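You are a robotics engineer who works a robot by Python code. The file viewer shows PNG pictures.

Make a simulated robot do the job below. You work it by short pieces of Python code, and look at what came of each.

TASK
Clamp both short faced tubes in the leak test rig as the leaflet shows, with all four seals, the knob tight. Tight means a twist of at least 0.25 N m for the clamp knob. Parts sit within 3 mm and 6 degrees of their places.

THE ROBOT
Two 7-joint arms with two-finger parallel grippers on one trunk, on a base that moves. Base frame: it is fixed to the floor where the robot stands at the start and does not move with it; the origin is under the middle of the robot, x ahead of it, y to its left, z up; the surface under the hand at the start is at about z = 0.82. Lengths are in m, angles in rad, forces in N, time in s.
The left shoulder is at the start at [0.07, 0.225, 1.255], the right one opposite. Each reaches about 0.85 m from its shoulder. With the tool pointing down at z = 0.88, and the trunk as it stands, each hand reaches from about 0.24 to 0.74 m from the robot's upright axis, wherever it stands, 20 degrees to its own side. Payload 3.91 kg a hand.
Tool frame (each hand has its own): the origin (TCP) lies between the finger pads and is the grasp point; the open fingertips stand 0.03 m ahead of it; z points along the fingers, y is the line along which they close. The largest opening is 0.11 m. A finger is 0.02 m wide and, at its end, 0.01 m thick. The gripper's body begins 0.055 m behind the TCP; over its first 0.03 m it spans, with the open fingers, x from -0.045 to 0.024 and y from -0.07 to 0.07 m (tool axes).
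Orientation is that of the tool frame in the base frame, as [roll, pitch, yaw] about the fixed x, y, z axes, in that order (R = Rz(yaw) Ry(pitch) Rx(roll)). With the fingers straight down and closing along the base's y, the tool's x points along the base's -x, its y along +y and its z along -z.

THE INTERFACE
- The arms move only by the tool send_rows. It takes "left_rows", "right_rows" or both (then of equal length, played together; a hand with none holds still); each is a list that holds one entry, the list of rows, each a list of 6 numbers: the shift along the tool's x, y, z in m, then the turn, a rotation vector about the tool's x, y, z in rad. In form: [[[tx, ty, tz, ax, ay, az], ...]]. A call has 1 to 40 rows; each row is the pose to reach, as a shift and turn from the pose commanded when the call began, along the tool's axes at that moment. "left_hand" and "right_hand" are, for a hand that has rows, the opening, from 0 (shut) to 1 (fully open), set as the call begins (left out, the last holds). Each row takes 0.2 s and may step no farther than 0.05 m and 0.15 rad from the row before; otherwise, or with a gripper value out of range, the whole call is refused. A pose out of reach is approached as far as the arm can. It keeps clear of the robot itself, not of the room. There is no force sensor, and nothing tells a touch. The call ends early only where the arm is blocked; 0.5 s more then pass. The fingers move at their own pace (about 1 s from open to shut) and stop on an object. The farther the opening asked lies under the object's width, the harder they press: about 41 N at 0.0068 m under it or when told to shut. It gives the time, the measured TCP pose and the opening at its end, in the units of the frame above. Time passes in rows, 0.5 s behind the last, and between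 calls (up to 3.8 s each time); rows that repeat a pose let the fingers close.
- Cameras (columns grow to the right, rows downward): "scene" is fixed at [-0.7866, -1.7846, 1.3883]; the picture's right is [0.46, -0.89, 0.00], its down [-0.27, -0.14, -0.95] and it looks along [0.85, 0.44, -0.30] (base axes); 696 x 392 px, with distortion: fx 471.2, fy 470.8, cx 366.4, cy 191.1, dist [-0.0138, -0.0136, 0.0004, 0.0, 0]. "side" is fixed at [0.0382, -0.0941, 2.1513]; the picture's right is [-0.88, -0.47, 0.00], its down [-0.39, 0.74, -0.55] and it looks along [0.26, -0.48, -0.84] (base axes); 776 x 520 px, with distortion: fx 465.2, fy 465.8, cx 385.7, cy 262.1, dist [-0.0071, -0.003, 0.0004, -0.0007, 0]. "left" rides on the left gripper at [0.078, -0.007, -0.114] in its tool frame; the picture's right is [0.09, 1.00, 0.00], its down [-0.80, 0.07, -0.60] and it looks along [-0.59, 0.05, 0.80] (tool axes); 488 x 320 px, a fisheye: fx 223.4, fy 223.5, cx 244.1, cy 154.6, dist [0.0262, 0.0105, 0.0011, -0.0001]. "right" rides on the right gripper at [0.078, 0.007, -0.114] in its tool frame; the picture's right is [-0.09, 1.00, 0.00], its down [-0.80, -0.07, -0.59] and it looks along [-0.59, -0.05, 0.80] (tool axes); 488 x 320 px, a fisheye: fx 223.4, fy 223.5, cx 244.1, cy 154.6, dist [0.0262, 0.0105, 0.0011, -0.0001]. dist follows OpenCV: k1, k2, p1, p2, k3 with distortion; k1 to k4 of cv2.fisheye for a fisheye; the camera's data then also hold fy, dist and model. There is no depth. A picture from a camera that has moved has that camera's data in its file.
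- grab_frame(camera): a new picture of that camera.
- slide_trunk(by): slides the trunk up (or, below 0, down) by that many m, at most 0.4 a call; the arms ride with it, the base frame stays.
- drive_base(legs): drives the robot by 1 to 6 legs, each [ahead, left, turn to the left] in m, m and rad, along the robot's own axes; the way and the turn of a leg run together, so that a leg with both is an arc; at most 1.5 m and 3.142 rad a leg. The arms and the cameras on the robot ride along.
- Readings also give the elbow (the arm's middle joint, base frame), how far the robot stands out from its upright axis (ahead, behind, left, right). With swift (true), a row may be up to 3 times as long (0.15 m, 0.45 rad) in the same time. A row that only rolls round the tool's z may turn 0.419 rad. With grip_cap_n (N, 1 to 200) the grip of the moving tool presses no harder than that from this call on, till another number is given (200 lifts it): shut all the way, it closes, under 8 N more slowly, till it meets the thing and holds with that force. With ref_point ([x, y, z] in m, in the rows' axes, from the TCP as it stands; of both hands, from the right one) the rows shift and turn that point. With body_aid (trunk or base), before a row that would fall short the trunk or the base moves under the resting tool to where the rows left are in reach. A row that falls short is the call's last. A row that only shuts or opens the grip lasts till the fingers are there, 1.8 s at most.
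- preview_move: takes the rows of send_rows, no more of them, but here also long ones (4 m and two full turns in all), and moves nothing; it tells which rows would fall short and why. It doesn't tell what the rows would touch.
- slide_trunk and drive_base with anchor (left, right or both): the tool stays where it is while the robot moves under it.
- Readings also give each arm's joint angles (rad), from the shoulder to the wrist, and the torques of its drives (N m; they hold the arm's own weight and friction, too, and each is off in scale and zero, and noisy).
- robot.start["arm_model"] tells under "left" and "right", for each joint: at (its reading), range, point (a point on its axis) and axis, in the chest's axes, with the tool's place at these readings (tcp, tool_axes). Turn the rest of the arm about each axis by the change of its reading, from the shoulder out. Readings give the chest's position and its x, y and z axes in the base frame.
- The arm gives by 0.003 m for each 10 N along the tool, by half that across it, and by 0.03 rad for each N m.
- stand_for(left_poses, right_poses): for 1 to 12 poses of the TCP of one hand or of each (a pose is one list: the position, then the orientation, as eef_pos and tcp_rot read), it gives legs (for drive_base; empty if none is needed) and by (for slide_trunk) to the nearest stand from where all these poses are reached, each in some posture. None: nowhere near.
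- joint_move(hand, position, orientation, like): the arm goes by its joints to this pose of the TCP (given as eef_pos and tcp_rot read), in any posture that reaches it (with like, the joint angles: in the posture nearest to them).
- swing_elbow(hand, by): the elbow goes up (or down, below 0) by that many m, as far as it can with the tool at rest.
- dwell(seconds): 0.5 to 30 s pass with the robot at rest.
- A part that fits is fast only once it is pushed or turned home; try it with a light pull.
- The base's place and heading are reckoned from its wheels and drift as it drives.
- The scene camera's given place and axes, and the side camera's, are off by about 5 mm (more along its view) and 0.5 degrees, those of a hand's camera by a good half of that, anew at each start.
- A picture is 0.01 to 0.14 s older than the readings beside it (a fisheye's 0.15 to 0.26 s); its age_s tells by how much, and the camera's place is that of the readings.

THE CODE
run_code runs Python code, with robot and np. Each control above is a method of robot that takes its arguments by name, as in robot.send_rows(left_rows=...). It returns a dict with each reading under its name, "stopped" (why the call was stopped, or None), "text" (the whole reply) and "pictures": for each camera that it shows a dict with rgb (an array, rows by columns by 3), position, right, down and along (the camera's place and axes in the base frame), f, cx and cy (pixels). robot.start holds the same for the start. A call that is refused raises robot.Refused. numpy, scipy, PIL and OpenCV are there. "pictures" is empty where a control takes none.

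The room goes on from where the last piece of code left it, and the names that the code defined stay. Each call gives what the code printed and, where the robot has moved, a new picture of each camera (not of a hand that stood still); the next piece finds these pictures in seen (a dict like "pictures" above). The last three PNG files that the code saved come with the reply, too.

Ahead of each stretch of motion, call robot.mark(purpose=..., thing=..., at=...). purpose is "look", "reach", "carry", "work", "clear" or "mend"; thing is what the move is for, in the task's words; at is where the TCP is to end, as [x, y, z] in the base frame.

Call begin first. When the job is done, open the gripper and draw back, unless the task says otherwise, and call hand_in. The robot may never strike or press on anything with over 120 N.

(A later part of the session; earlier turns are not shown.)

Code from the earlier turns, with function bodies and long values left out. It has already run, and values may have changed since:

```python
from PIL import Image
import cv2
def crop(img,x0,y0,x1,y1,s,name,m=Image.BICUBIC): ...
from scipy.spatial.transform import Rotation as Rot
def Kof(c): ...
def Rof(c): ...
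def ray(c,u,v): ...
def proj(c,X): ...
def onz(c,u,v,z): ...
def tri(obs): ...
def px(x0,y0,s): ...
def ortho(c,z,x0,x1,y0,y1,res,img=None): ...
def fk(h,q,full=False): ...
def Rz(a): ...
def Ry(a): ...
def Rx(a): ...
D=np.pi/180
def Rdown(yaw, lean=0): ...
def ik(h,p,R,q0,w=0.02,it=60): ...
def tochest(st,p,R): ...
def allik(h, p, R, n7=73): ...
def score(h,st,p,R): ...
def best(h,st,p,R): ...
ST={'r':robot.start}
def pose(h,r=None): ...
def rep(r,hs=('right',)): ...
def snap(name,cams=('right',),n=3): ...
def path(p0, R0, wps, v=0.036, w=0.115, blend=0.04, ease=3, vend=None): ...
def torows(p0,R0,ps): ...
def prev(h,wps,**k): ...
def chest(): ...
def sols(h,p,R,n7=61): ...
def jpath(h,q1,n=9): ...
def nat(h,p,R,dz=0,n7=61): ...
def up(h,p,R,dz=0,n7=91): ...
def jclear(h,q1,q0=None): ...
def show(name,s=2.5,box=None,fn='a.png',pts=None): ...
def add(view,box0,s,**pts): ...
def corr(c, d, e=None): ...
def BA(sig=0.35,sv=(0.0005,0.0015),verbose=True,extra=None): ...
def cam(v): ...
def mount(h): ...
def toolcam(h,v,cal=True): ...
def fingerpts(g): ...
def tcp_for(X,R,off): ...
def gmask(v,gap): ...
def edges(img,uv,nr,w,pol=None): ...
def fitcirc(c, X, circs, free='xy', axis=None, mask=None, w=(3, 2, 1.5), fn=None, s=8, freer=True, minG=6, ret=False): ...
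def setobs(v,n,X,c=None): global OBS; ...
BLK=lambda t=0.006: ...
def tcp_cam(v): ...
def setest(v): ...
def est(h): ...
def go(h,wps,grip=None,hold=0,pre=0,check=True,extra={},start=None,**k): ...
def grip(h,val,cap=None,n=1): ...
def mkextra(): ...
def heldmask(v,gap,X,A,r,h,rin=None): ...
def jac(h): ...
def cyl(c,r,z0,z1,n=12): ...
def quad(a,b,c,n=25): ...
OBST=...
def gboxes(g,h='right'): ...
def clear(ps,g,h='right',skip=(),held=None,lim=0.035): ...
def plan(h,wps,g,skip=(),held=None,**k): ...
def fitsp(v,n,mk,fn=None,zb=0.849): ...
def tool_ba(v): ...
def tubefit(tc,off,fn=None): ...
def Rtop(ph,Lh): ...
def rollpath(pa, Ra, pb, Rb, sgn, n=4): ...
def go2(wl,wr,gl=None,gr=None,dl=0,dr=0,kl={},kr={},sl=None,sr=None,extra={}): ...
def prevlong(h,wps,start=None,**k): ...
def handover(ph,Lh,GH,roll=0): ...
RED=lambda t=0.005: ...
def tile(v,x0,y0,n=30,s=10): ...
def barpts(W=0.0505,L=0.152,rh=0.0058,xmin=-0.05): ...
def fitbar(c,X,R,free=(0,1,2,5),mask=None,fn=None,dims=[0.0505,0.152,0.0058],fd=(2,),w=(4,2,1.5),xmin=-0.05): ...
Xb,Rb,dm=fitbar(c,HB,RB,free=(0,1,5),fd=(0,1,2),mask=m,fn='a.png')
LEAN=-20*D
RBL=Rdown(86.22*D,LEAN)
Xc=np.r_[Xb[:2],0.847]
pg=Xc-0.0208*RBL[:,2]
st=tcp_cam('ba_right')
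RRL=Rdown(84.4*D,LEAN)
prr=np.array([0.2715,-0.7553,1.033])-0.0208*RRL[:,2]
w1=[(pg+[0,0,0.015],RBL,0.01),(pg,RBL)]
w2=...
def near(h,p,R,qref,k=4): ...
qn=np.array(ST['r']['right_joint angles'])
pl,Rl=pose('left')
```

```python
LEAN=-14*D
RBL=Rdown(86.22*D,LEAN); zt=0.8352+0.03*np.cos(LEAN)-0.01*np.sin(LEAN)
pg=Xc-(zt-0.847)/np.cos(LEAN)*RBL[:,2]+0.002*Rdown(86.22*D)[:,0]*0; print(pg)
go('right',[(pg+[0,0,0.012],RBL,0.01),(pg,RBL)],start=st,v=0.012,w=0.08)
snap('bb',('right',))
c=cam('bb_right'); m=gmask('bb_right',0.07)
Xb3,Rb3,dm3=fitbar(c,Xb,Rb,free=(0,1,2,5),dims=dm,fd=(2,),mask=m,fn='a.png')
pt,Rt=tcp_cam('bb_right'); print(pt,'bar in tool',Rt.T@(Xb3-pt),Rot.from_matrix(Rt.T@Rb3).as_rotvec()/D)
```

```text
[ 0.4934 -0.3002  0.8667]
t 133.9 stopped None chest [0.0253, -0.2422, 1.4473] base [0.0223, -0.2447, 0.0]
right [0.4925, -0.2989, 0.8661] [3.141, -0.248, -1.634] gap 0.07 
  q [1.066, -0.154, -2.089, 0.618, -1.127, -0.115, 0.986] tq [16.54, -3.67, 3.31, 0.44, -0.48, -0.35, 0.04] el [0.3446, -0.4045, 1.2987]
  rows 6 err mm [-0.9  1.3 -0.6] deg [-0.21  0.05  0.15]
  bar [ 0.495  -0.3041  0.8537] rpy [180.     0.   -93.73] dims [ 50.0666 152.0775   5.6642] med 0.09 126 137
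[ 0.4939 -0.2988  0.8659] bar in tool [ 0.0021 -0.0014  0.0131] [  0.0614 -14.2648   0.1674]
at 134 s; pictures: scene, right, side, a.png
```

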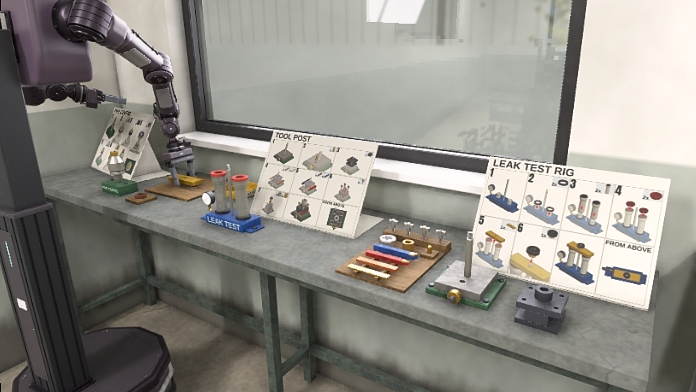

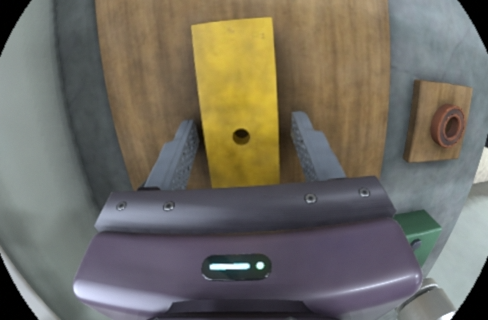

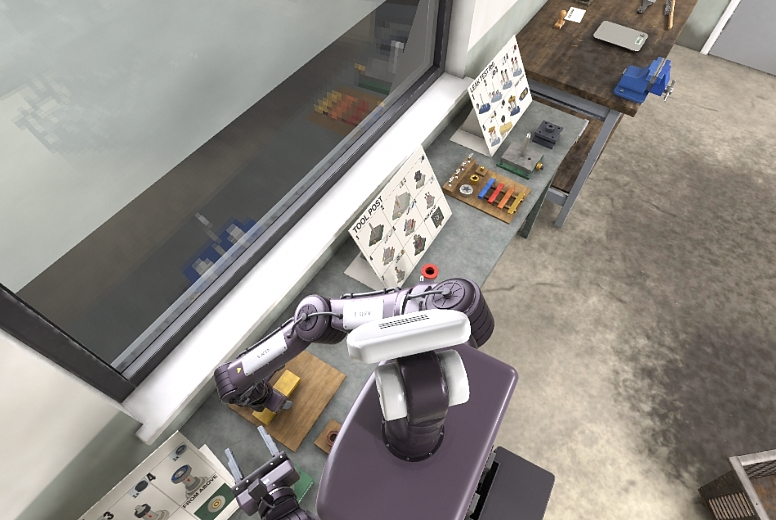

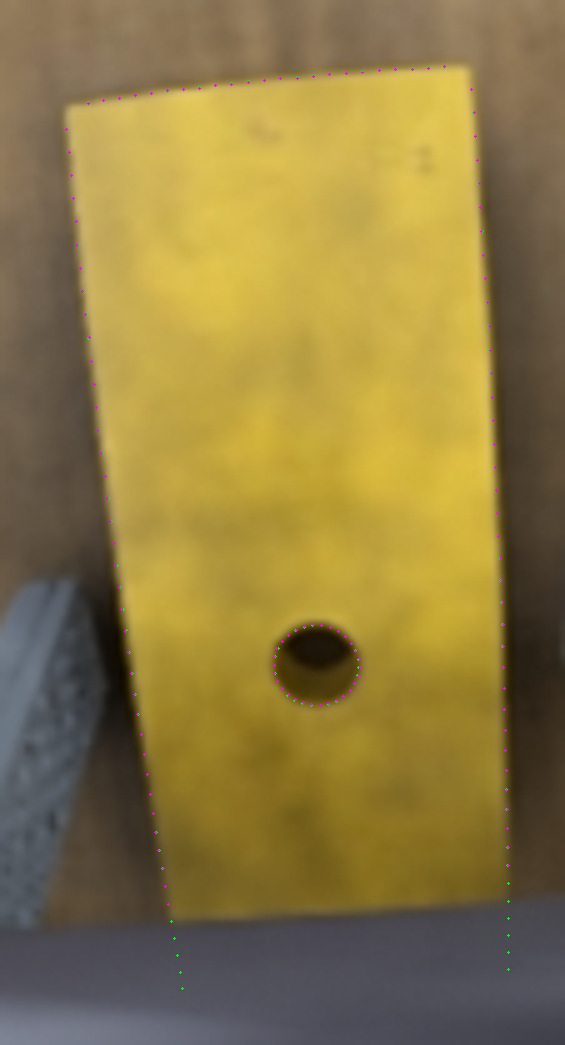

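```python
grip('right',0.0,cap=45)
snap('bc',('right',))
c=cam('bc_right'); m=gmask('bc_right',0.05)
Xb4,Rb4,dm4=fitbar(c,Xb3+0.001*Rt[:,1],Rb3,free=(0,1,2,5),dims=dm,fd=(2,),mask=m,fn='a.png')
pt,Rt=tcp_cam('bc_right'); print(pt,'bar in tool',Rt.T@(Xb4-pt),Rot.from_matrix(Rt.T@Rb4).as_rotvec()/D)
```

```text
t 135.1 stopped None chest [0.0232, -0.2414, 1.4473] base [0.0223, -0.2447, 0.0]
right [0.4956, -0.298, 0.8661] [3.136, -0.25, -1.634] gap 0.0501 
  q [1.063, -0.162, -2.091, 0.597, -1.129, -0.108, 0.979] tq [14.96, -3.25, 3.26, 0.74, -0.27, -0.06, 0.05] el [0.344, -0.4013, 1.296]
  bar [ 0.4938 -0.3029  0.8544] rpy [-180.     0.   -93.8] dims [ 50.0666 152.0775   5.5805] med 0.08 101 137
[ 0.4942 -0.298   0.8658] bar in tool [ 0.002  -0.      0.0122] [  0.0542 -14.3078   0.162 ]
at 135 s; pictures: scene, right, side, a.png
```

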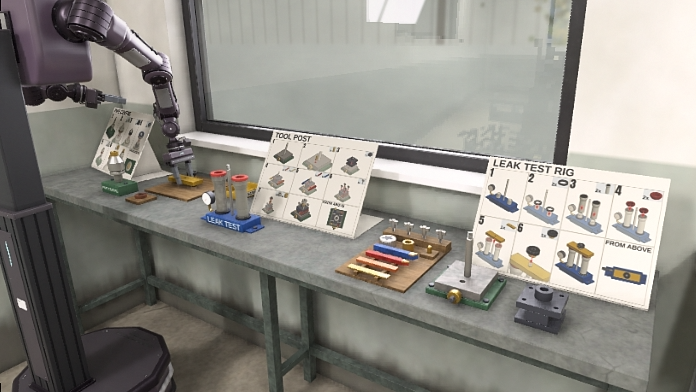

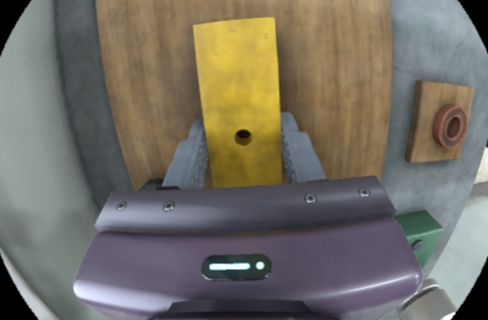

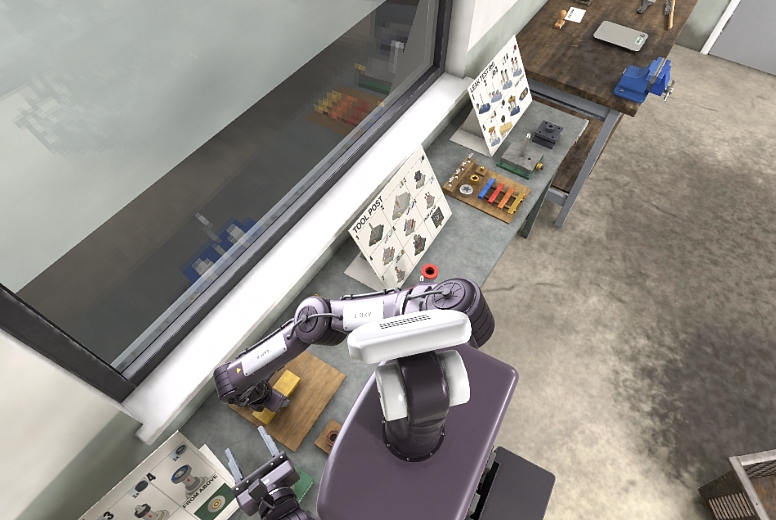

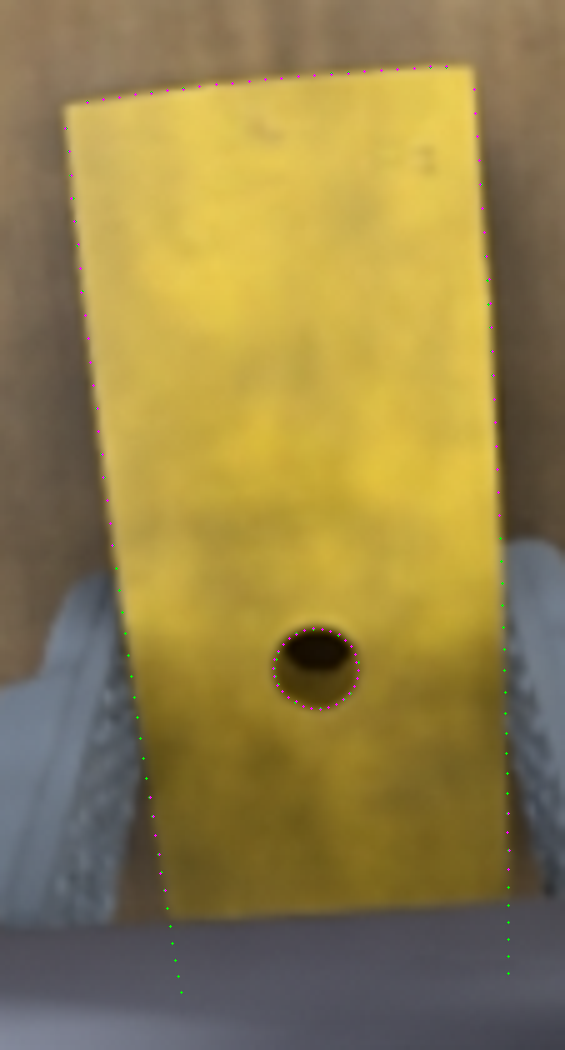

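```python
BT=np.array([0.002,0,0.0125]); BR=Rot.from_rotvec(np.array([0.05,-14.3,0.16])*D).as_matrix()
RRIG=Rdown(84.45*D); SC=np.array([0.2715,-0.7552])
def tool_for_bar(X,Rbar):
    R=Rbar@BR.T; return np.array(X)-R@BT,R
def barclear(ps,skip=('bar',)):
    out={}
    for k,X in OBST.items():
        if k in skip: continue
        for i,(p,R) in enumerate(ps):
            Y=(X-(p+R@BT))@(R@BR); lo=np.array([-.076,-.025,0]);hi=np.array([.076,.025,0.025])
            q=np.maximum(lo-Y,Y-hi); d=(np.linalg.norm(np.maximum(q,0),axis=1)+np.minimum(q.max(1),0)).min()
            if d<out.get(k,(0.06,))[0]: out[k]=(round(float(d),3),i)
    return out
st=tcp_cam('bc_right'); p0,R0=st
Xh=np.r_[SC,1.043]+0.004*RRIG[:,0]
wps=[(p0+[-0.005,0,0.07],R0,0.04),(*tool_for_bar([0.335,-0.52,1.055],Rdown(85*D)),0.09),(*tool_for_bar([0.2815,-0.655,1.064],RRIG),0.05),(*tool_for_bar(Xh+[0,0,0.018],RRIG),0.015),tool_for_bar(Xh,RRIG)]
fine=path(p0,R0,wps,v=0.006,w=0.05,ease=1); print(len(fine),barclear(fine))
plan('right',wps,0.05,skip=('bar',),v=0.03)
for p,R in fine[-30::3]: print(np.round(p+R@BT,4))
```

```text
104 {'stud': (-0.001, 103), 'tubeR': (0.035, 103), 'tubeL': (0.035, 103)}
23 rows; 52 {'stud': (0.02, 't2', 51)} every row is in reach
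[ 0.3018 -0.6039  1.0606]
[ 0.2954 -0.6206  1.0616]
[ 0.2898 -0.6376  1.0624]
[ 0.2851 -0.6548  1.0628]
[ 0.2813 -0.6723  1.063 ]
[ 0.2783 -0.6899  1.0629]
[ 0.2762 -0.7077  1.0625]
[ 0.2745 -0.7255  1.062 ]
[ 0.2727 -0.7433  1.0615]
[ 0.2712 -0.7587  1.0549]
at 135 s; pictures: scene, side
```

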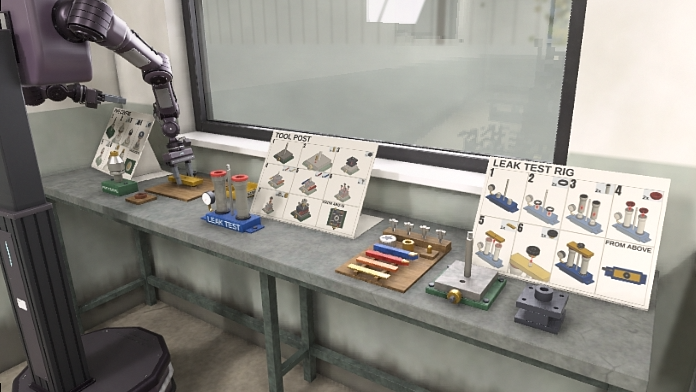

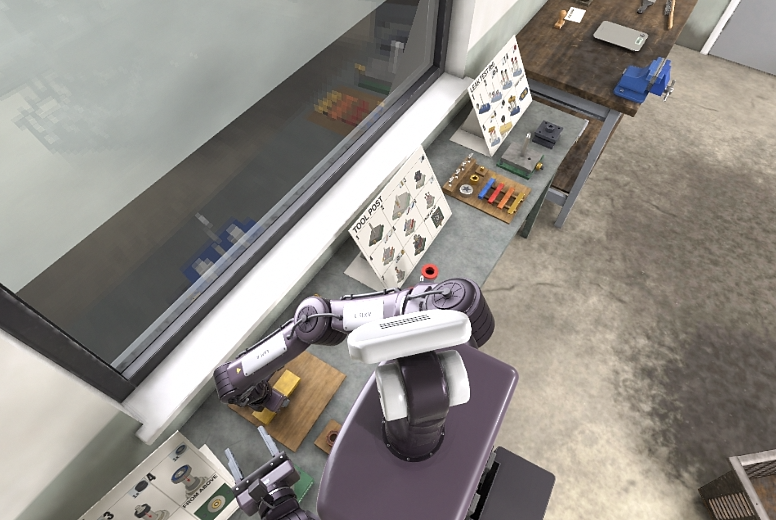

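```python
Xh=np.r_[SC,1.046]+0.004*RRIG[:,0]
wps=[(p0+[-0.005,0,0.07],R0,0.04),(*tool_for_bar([0.335,-0.52,1.057],Rdown(85*D)),0.09),(*tool_for_bar([0.2815,-0.655,1.066],RRIG),0.05),(*tool_for_bar(Xh+[0,0,0.017],RRIG),0.015),tool_for_bar(Xh,RRIG)]
pe=tool_for_bar(np.r_[SC,0.999],RRIG)[0]
robot.mark(purpose='carry',thing='yellow clamp bar',at=[float(x) for x in pe])
go('right',wps,start=st,v=0.03,ease=4)
snap('bd',('right','scene'))
c=cam('bd_right'); m=gmask('bd_right',0.05)
pt,Rt=tcp_cam('bd_right')
Xb5,Rb5,dm5=fitbar(c,pt+Rt@BT,Rt@BR,free=(0,1,2,5),dims=dm,fd=(2,),mask=m,pol=(0.3,0.3,1.0) if False else (-0.3,-0.3,0.8))
print(pt,'bar in tool',Rt.T@(Xb5-pt),Rot.from_matrix(Rt.T@Rb5).as_rotvec()/D)
show('bd_right',2.5,None,'a.png'); show('bd_right',25,(228,122,258,152),'b.png'); show('bd_scene',8,(180,120,290,240),'c.png')
```

```text
t 140.9 stopped None chest [0.0227, -0.2452, 1.4466] base [0.0223, -0.2447, 0.0]
right [0.2694, -0.7541, 1.0571] [3.14, -0.247, -1.665] gap 0.0501 
  q [1.496, 1.847, -1.993, 2.04, -1.18, -0.438, 0.262] tq [3.06, 1.69, 7.05, 2.07, -0.3, -0.54, -0.03] el [0.0264, -0.763, 1.4451]
  rows 24 err mm [-2.2  0.1 -0.5] deg [ 0.15  0.01 -0.02]
  bar [ 0.2685 -0.7584  1.0456] rpy [179.95   0.1  -95.76] dims [ 50.0666 152.0775   5.2415] med 0.1 101 137
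[ 0.269  -0.7533  1.0576] bar in tool [ 0.002  -0.      0.0129] [  0.0391 -14.3      0.2468]
at 141 s; pictures: scene, right, side, a.png, b.png, c.png
```

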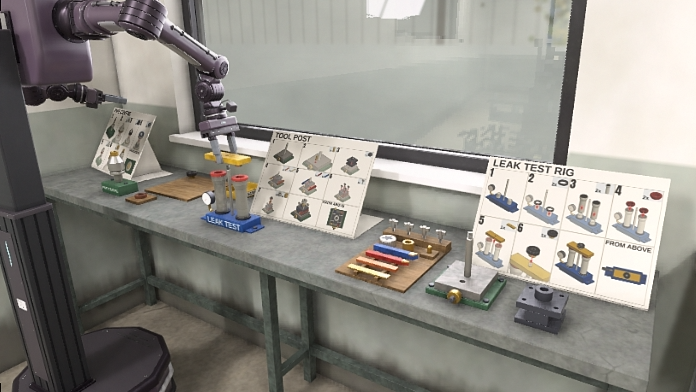

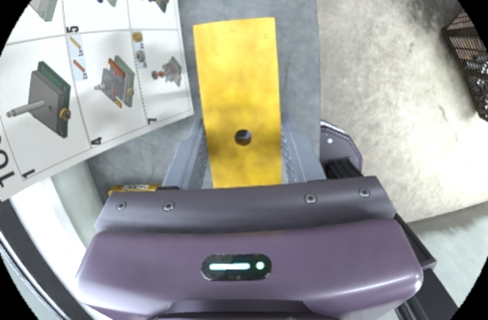

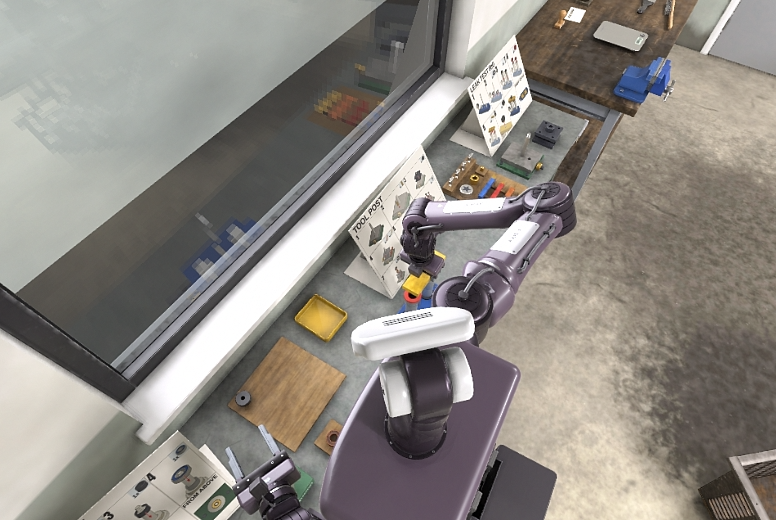

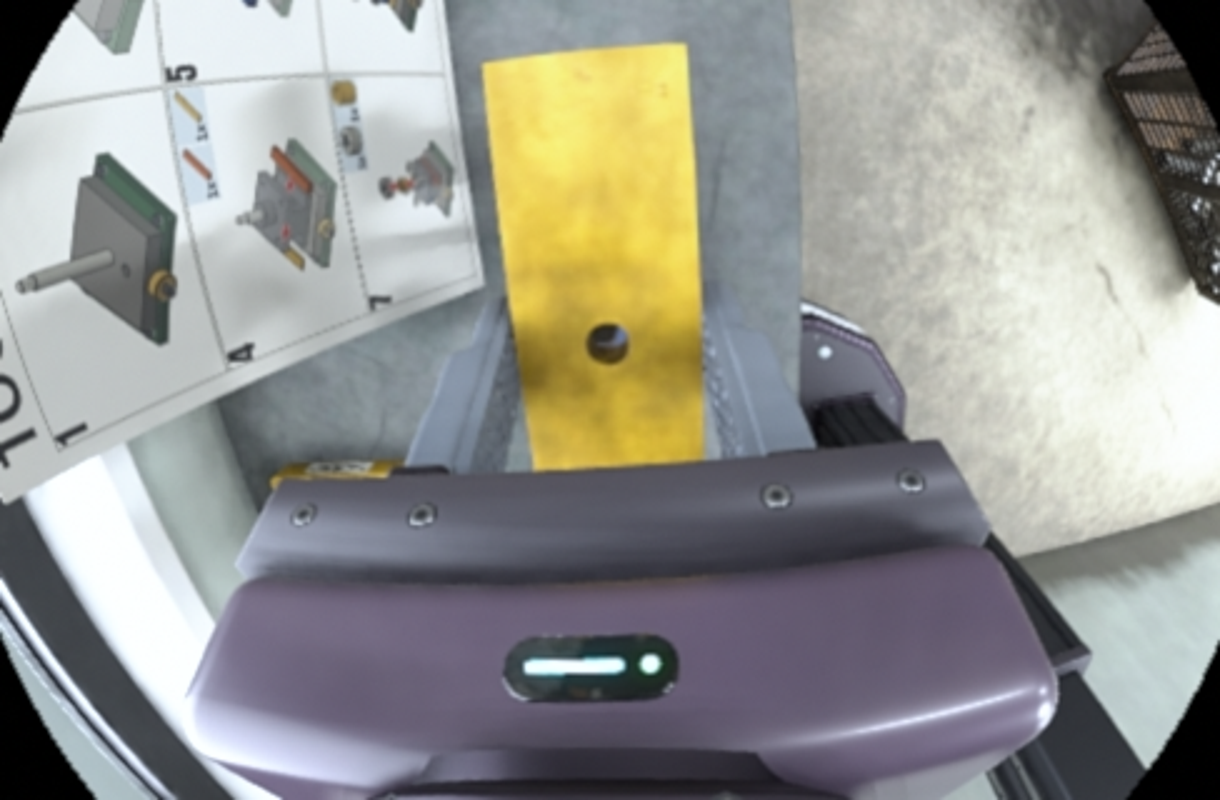

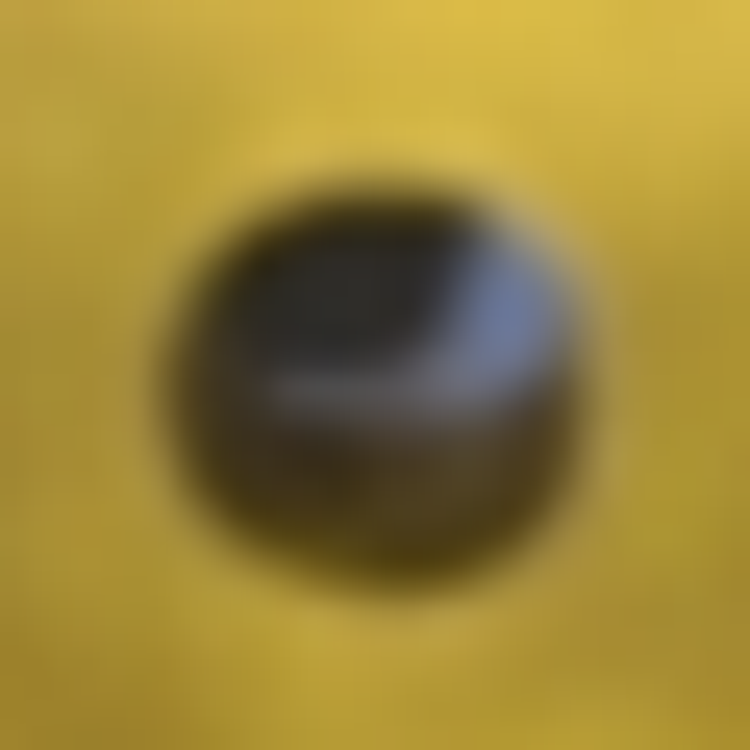

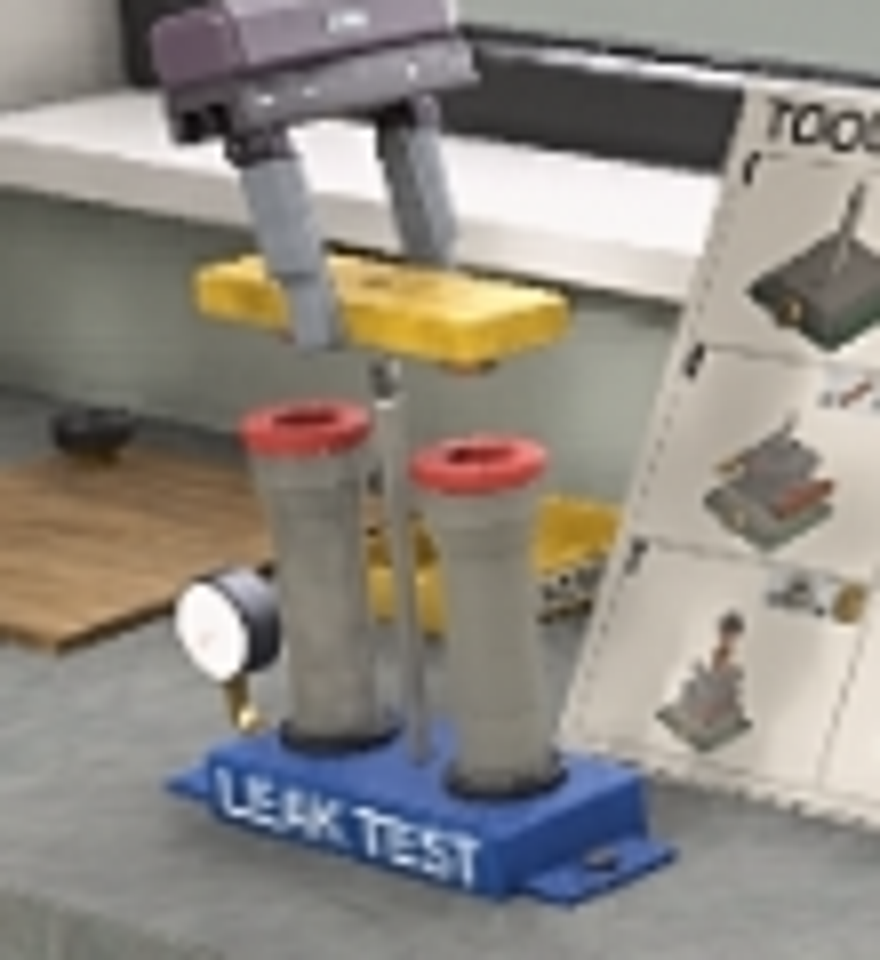

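```python
snap('bd',('right',),n=8)
c=cam('bd_right'); pt,Rt=tcp_cam('bd_right'); print(pt)
Xb5,Rb5,dm5=fitbar(c,pt+Rt@BT,Rt@BR,free=(0,1,2,5),dims=dm,fd=(2,),mask=m,pol=(-0.3,-0.3,0.8))
def circ(X,r,R=np.eye(3),n=60):
    a=np.arange(n)*2*np.pi/n; return np.array(X)+np.stack([r*np.cos(a),r*np.sin(a),0*a],1)@R.T
def over(c,box,s,sets,fn='a.png',gamma=1.0,interp=Image.BICUBIC):
    x0,y0,x1,y1=box
    im=np.array(Image.fromarray(c['rgb'][y0:y1,x0:x1]).resize((int((x1-x0)*s),int((y1-y0)*s)),interp))
    im=(255*(im/255.)**gamma).astype(np.uint8)
    for P,col in sets:
        for u,v in proj(c,P): cv2.circle(im,(int(round((u-x0+.5)*s-.5)),int(round((v-y0+.5)*s-.5))),2,col,-1)
    Image.fromarray(im).save(fn)
over(c,(231,125,255,149),40,[(circ(Xb5,0.0056,Rb5),(0,255,0)),(circ(Xb5+0.016*Rb5[:,2],0.0056,Rb5),(0,255,255)),(circ(np.r_[SC,1.0165],0.005),(255,0,0))],gamma=0.7)
np.set_printoptions(linewidth=200)
print(c['rgb'][128:142,235:253,2])
```

```text
[ 0.269  -0.7533  1.0576]
  bar [ 0.2685 -0.7583  1.0456] rpy [179.95   0.1  -95.78] dims [ 50.0666 152.0775   5.3031] med 0.11 101 137
[[ 56  60  64  68  73  74  72  70  70  72  77  80  79  74  68  65  63  63]
 [ 57  62  65  65  63  57  53  51  51  53  59  70  82  86  77  67  63  60]
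 [ 60  63  58  49  40  29  25  26  26  26  32  55  86 103  96  78  66  60]
 [ 62  56  39  24  21  22  25  27  27  27  35  61  95 117 114  96  75  62]
 [ 55  40  24  18  25  33  37  38  38  39  50  81 116 133 126 109  86  67]
 [ 48  32  23  28  35  39  41  40  40  41  59  96 131 145 135 116  94  73]
 [ 43  30  29  34  37  39  40  40  40  44  70 108 140 151 139 114  93  74]
 [ 37  32  34  36  38  40  40  41  45  58  86 118 142 148 131 102  85  73]
 [ 33  32  36  41  48  52  53  56  64  81 105 126 136 133 109  82  74  71]
 [ 32  30  37  47  65  73  76  78  82  92 107 117 115 100  74  58  63  67]
 [ 31  28  33  40  51  58  62  67  72  77  83  85  80  64  48  44  58  66]
 [ 33  25  29  31  33  35  39  44  50  52  55  56  51  41  35  39  59  68]
 [ 35  22  24  27  26  25  25  28  33  35  38  40  39  32  29  39  60  68]
 [ 41  25  20  23  24  23  22  24  29  31  33  35  32  27  28  44  59  63]]
at 141 s; pictures: a.png
```

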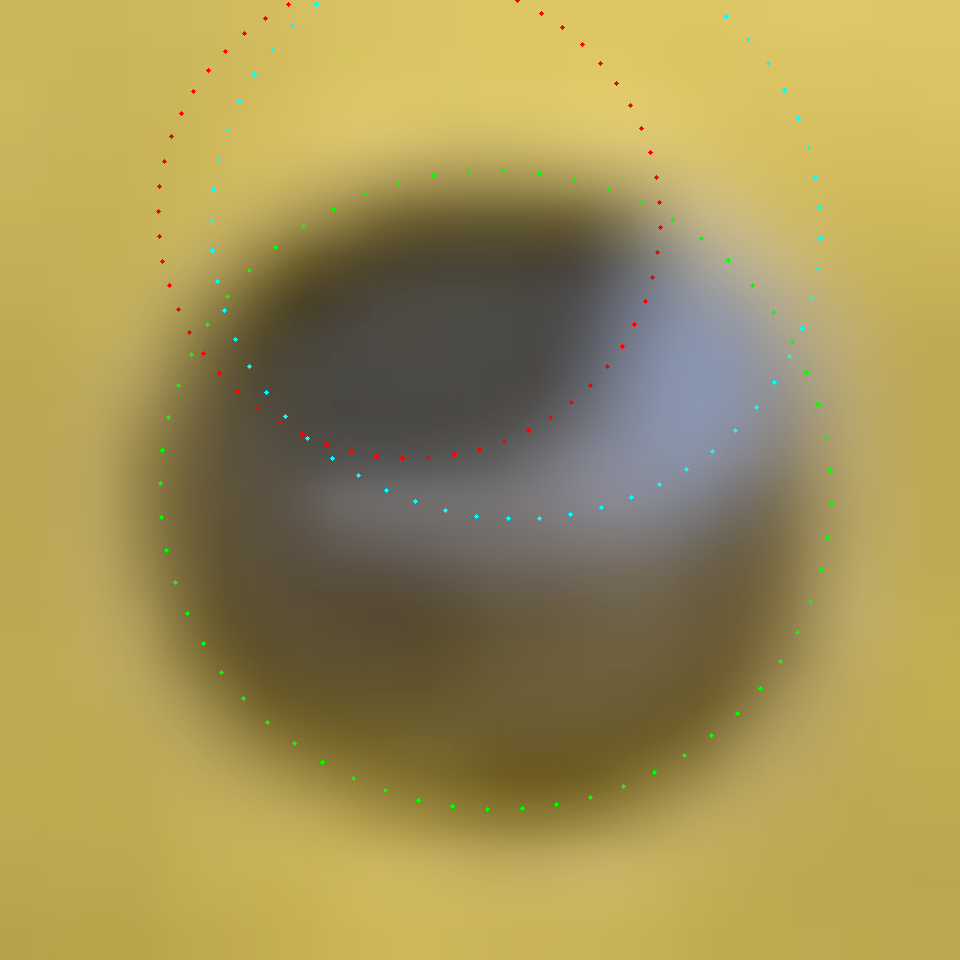

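```python
SC2=np.array([0.2719,-0.7545])
BT=Rt.T@(Xb5-pt); BT[2]=0.0126; BR=Rt.T@Rb5
go('right',[tool_for_bar(np.r_[SC2,1.0360],RRIG)],start=(pt,Rt),v=0.005,ease=2)
snap('be',('right',),n=8)
c=cam('be_right'); pt,Rt=tcp_cam('be_right'); print(pt)
Xb6,Rb6,_=fitbar(c,pt+Rt@BT,Rt@BR,free=(0,1,2,5),dims=dm,fd=(2,),mask=m,pol=(-0.3,-0.3,0.8))
over(c,(231,125,255,149),40,[(circ(Xb6,0.0056,Rb6),(0,255,0)),(circ(Xb6+0.015*Rb6[:,2],0.0056,Rb6),(0,255,255)),(circ(np.r_[SC2,1.0165],0.005),(255,0,0))],gamma=0.7)
print(c['rgb'][128:142,235:253,2])
show('be_right',2.5,None,'b.png')
```

```text
t 142.1 stopped None chest [0.0226, -0.2453, 1.4466] base [0.0223, -0.2447, 0.0]
right [0.2731, -0.7513, 1.0479] [3.14, -0.247, -1.665] gap 0.0501 
  q [1.482, 1.812, -2.016, 2.023, -1.145, -0.443, 0.272] tq [3.58, 1.33, 6.9, 1.96, -0.27, -0.61, -0.01] el [0.0373, -0.7647, 1.444]
  rows 4 err mm [ 0.7 -1.8  0.2] deg [ 0.15  0.01 -0.13]
[ 0.2725 -0.7523  1.0483]
  bar [ 0.2719 -0.7574  1.0364] rpy [179.87   0.08 -95.78] dims [ 50.0666 152.0775   5.0275] med 0.11 101 137
[[ 57  60  65  70  74  73  71  69  69  72  75  77  76  73  68  65  63  64]
 [ 58  64  69  69  64  56  50  48  48  50  54  59  66  72  70  64  61  60]
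 [ 64  72  74  63  46  28  20  19  20  20  21  29  43  61  72  70  63  59]
 [ 74  84  81  63  38  22  20  20  21  20  17  15  19  40  71  78  70  61]
 [ 78  97 106  93  62  42  35  33  32  32  30  25  20  33  67  84  79  65]
 [ 71  98 127 124  95  63  45  39  36  34  34  33  34  51  84  98  89  70]
 [ 59  88 128 138 119  87  61  47  40  38  40  45  57  81 106 103  89  72]
 [ 46  70 110 134 132 112  88  72  61  56  60  68  84 103 110  92  78  68]
 [ 34  48  81 113 128 125 112  99  88  81  83  88  94  99  92  71  65  65]
 [ 30  34  50  76  99 109 106  98  92  88  87  86  85  79  64  48  54  61]
 [ 29  27  33  43  59  70  74  75  76  74  71  67  62  55  43  36  51  62]
 [ 30  22  25  27  31  36  43  49  52  53  49  45  43  40  32  33  53  66]
 [ 33  20  20  21  22  22  26  32  36  37  36  35  35  32  28  35  56  68]
 [ 40  23  16  18  20  19  22  27  30  32  32  32  31  28  27  41  58  63]]
at 142 s; pictures: scene, right, side, a.png, b.png
```

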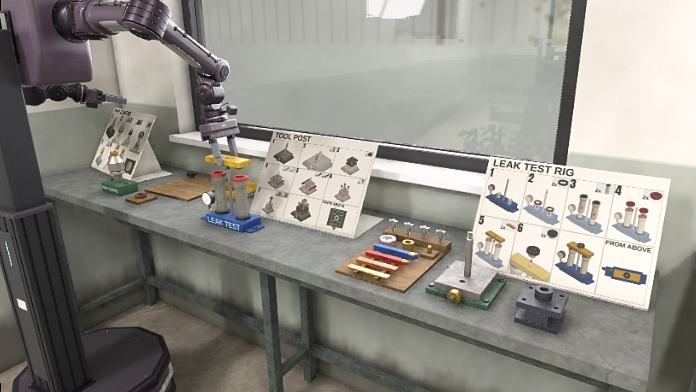

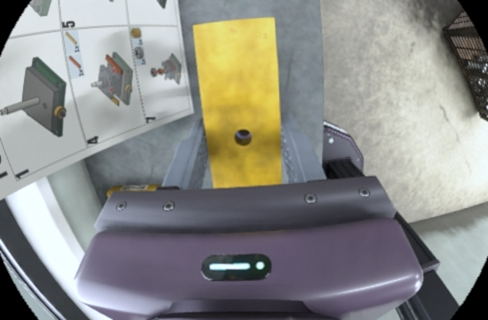

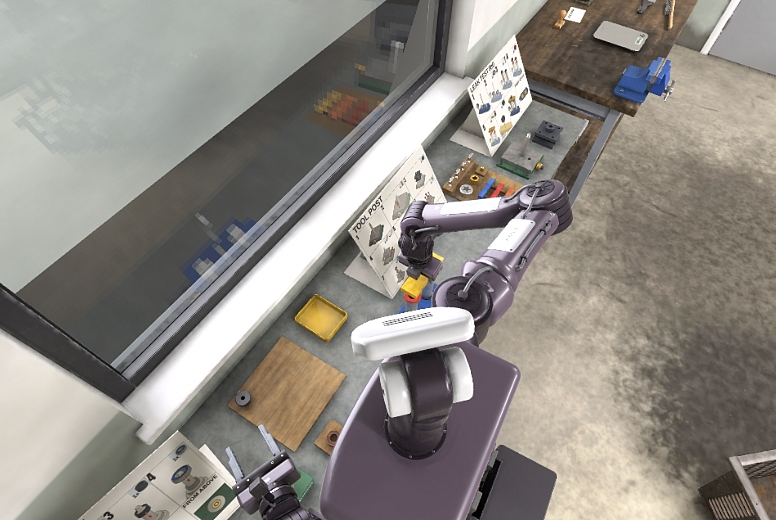

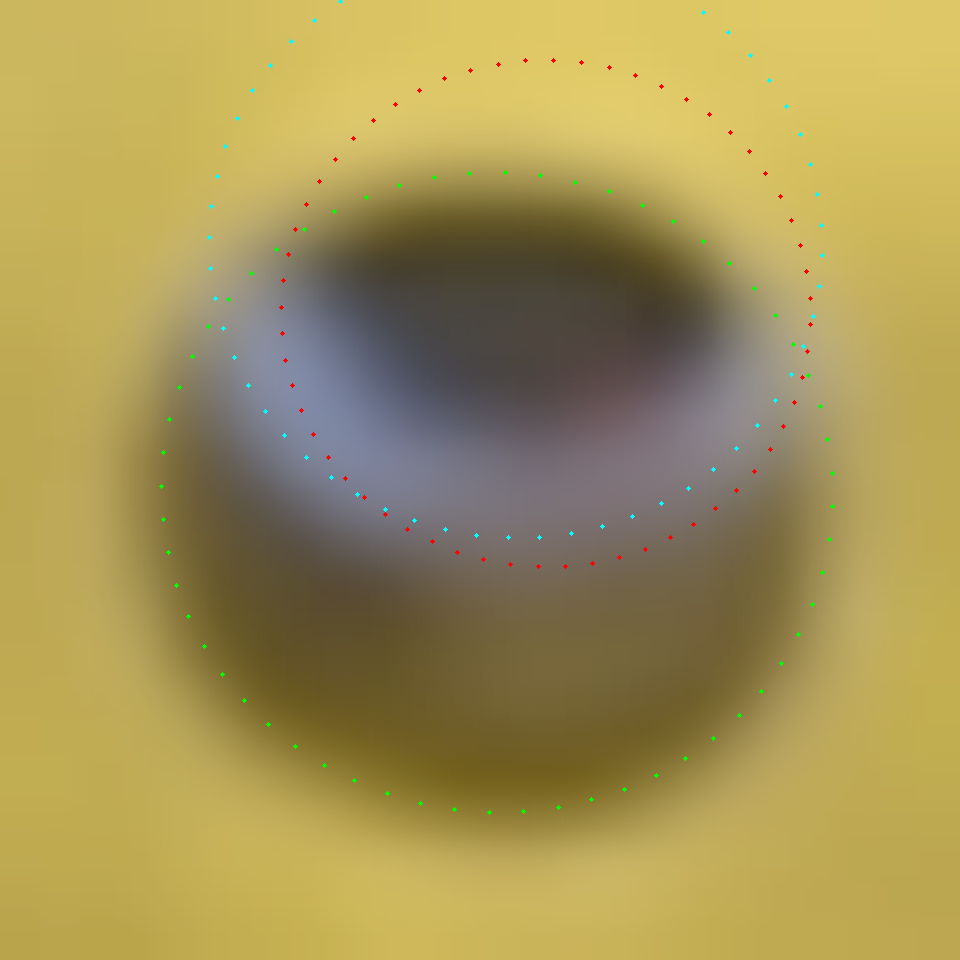

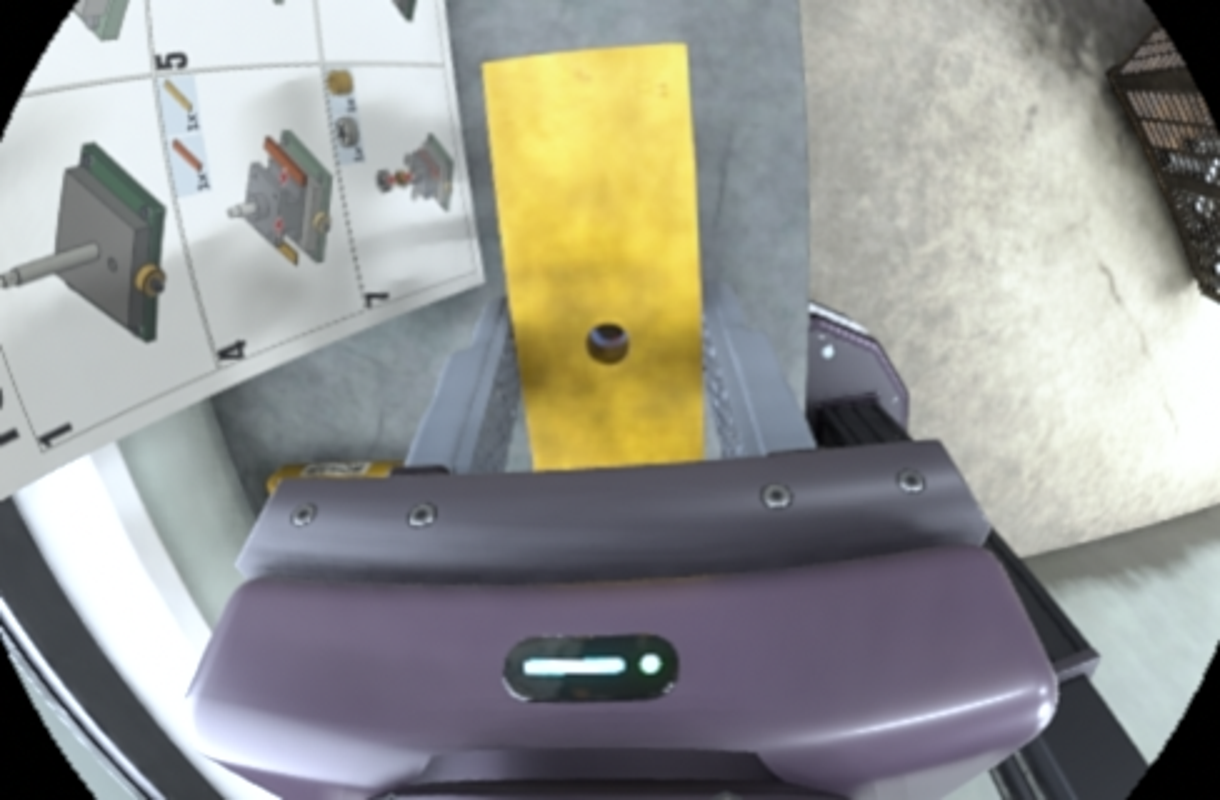

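```python
SC3=np.array([0.2718,-0.7564])
go('right',[(*tool_for_bar(np.r_[SC3,1.0345],RRIG),0.0005),tool_for_bar(np.r_[SC3,1.0265],RRIG)],start=(pt,Rt),v=0.0025,ease=2)
snap('bf',('right',),n=8)
c=cam('bf_right'); pt,Rt=tcp_cam('bf_right'); print(pt)
Xb7,Rb7,_=fitbar(c,pt+Rt@BT,Rt@BR,free=(0,1,2,5),dims=dm,fd=(2,),mask=m,pol=(-0.3,-0.3,0.8))
print('bar in tool',Rt.T@(Xb7-pt))
over(c,(231,125,255,149),40,[(circ(Xb7,0.0056,Rb7),(0,255,0)),(circ(Xb7+0.015*Rb7[:,2],0.0056,Rb7),(0,255,255)),(circ(np.r_[Xb7[:2],1.0175],0.004),(255,0,0))],gamma=0.7)
```

```text
t 143.5 stopped None chest [0.0225, -0.2453, 1.4466] base [0.0223, -0.2447, 0.0]
right [0.273, -0.7509, 1.0375] [-3.14, -0.254, -1.66] gap 0.0501 
  q [1.463, 1.789, -2.042, 2.007, -1.094, -0.457, 0.264] tq [3.75, 1.48, 6.73, 1.85, -0.31, -0.63, 0.01] el [0.0435, -0.7656, 1.4443]
  rows 6 err mm [ 0.7  0.5 -0.7] deg [-0.27 -0.13  0.21]
[ 0.2732 -0.7503  1.0367]
  bar [ 0.2727 -0.7554  1.0247] rpy [-179.99   -0.06  -95.12] dims [ 50.0666 152.0775   5.2507] med 0.12 101 137
bar in tool [0.002  0.     0.0129]
at 144 s; pictures: scene, right, side, a.png
```

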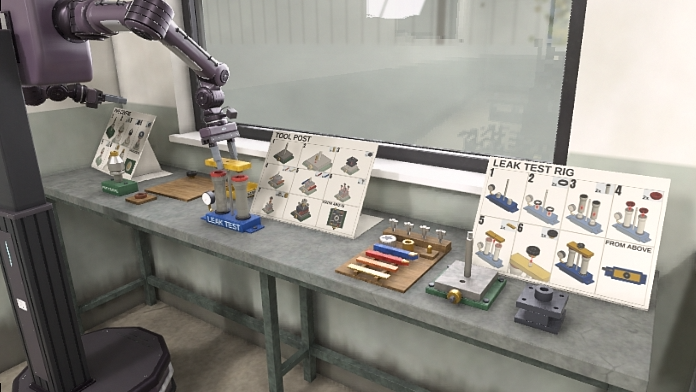

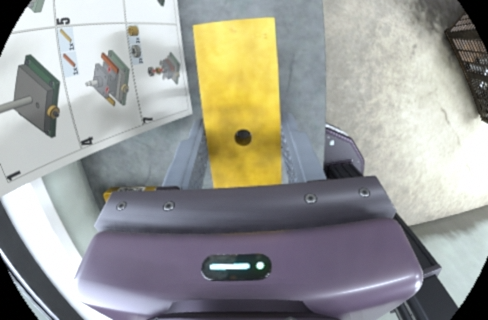

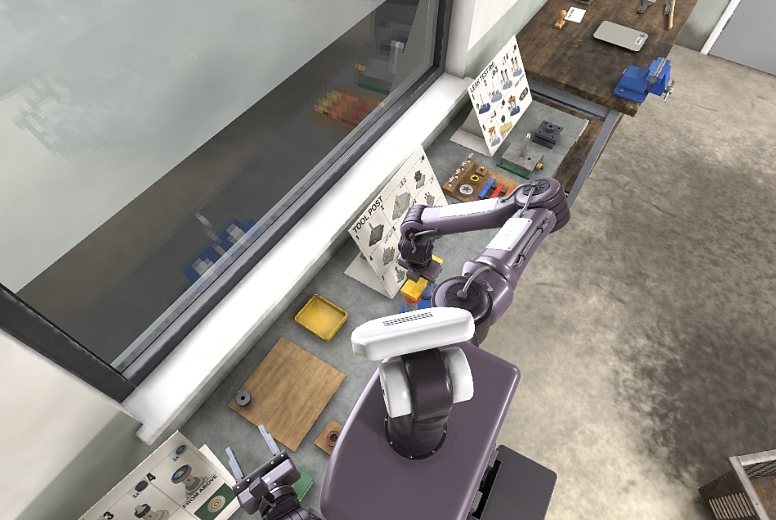

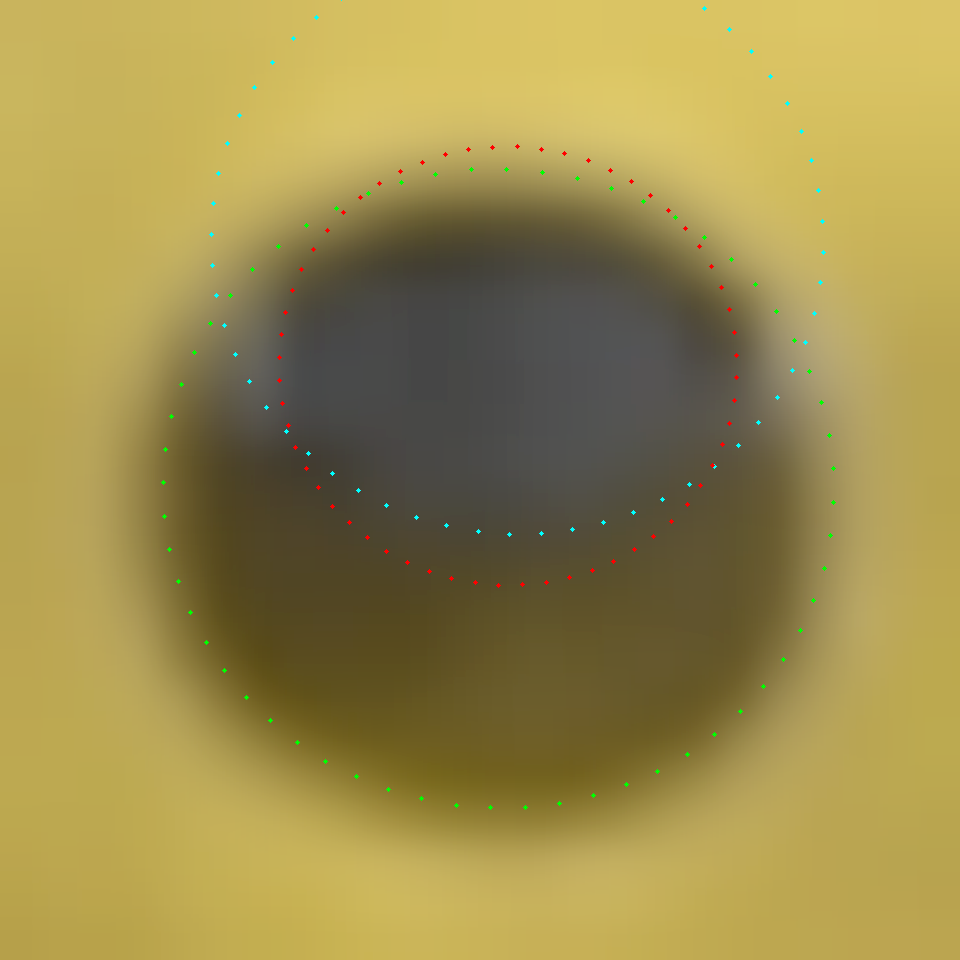

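```python
pa,Ra=ST['aim_right']
go('right',[(pa+[0,0,-0.0245],Ra)],start=(pa,Ra),v=0.005,ease=2)
snap('bg',('right','scene'),n=6)
c=cam('bg_right'); pt,Rt=tcp_cam('bg_right'); print(pt)
Xb8,Rb8,_=fitbar(c,pt+Rt@BT,Rt@BR,free=(0,1,2,4,5),dims=dm,fd=(),mask=m,pol=(-0.3,-0.3,0.8))
print('bar in tool',Rt.T@(Xb8-pt),Rot.from_matrix(Rt.T@Rb8).as_rotvec()/D)
show('bg_right',2.5,None,'a.png'); show('bg_scene',12,(195,140,265,205),'b.png')
```

```text
t 145.0 stopped None chest [0.0222, -0.245, 1.4466] base [0.0223, -0.2447, 0.0]
right [0.2737, -0.7501, 1.0122] [-3.141, -0.254, -1.66] gap 0.0501 
  q [1.419, 1.726, -2.094, 1.955, -0.995, -0.461, 0.264] tq [4.81, 2.33, 7.21, 2.25, 0.32, -0.73, -0.08] el [0.0599, -0.7657, 1.4411]
  rows 6 err mm [ 1.4  1.3 -1.5] deg [-0.26 -0.08  0.19]
[ 0.2733 -0.7512  1.0122]
  bar [ 0.2727 -0.7562  1.0003] rpy [179.91  -0.61 -95.17] dims [ 50.0666 152.0775   5.5959] med 0.12 94 137
bar in tool [0.0019 0.0002 0.0128] [  0.0462 -13.8719   0.1823]
at 145 s; pictures: scene, right, side, a.png, b.png
```

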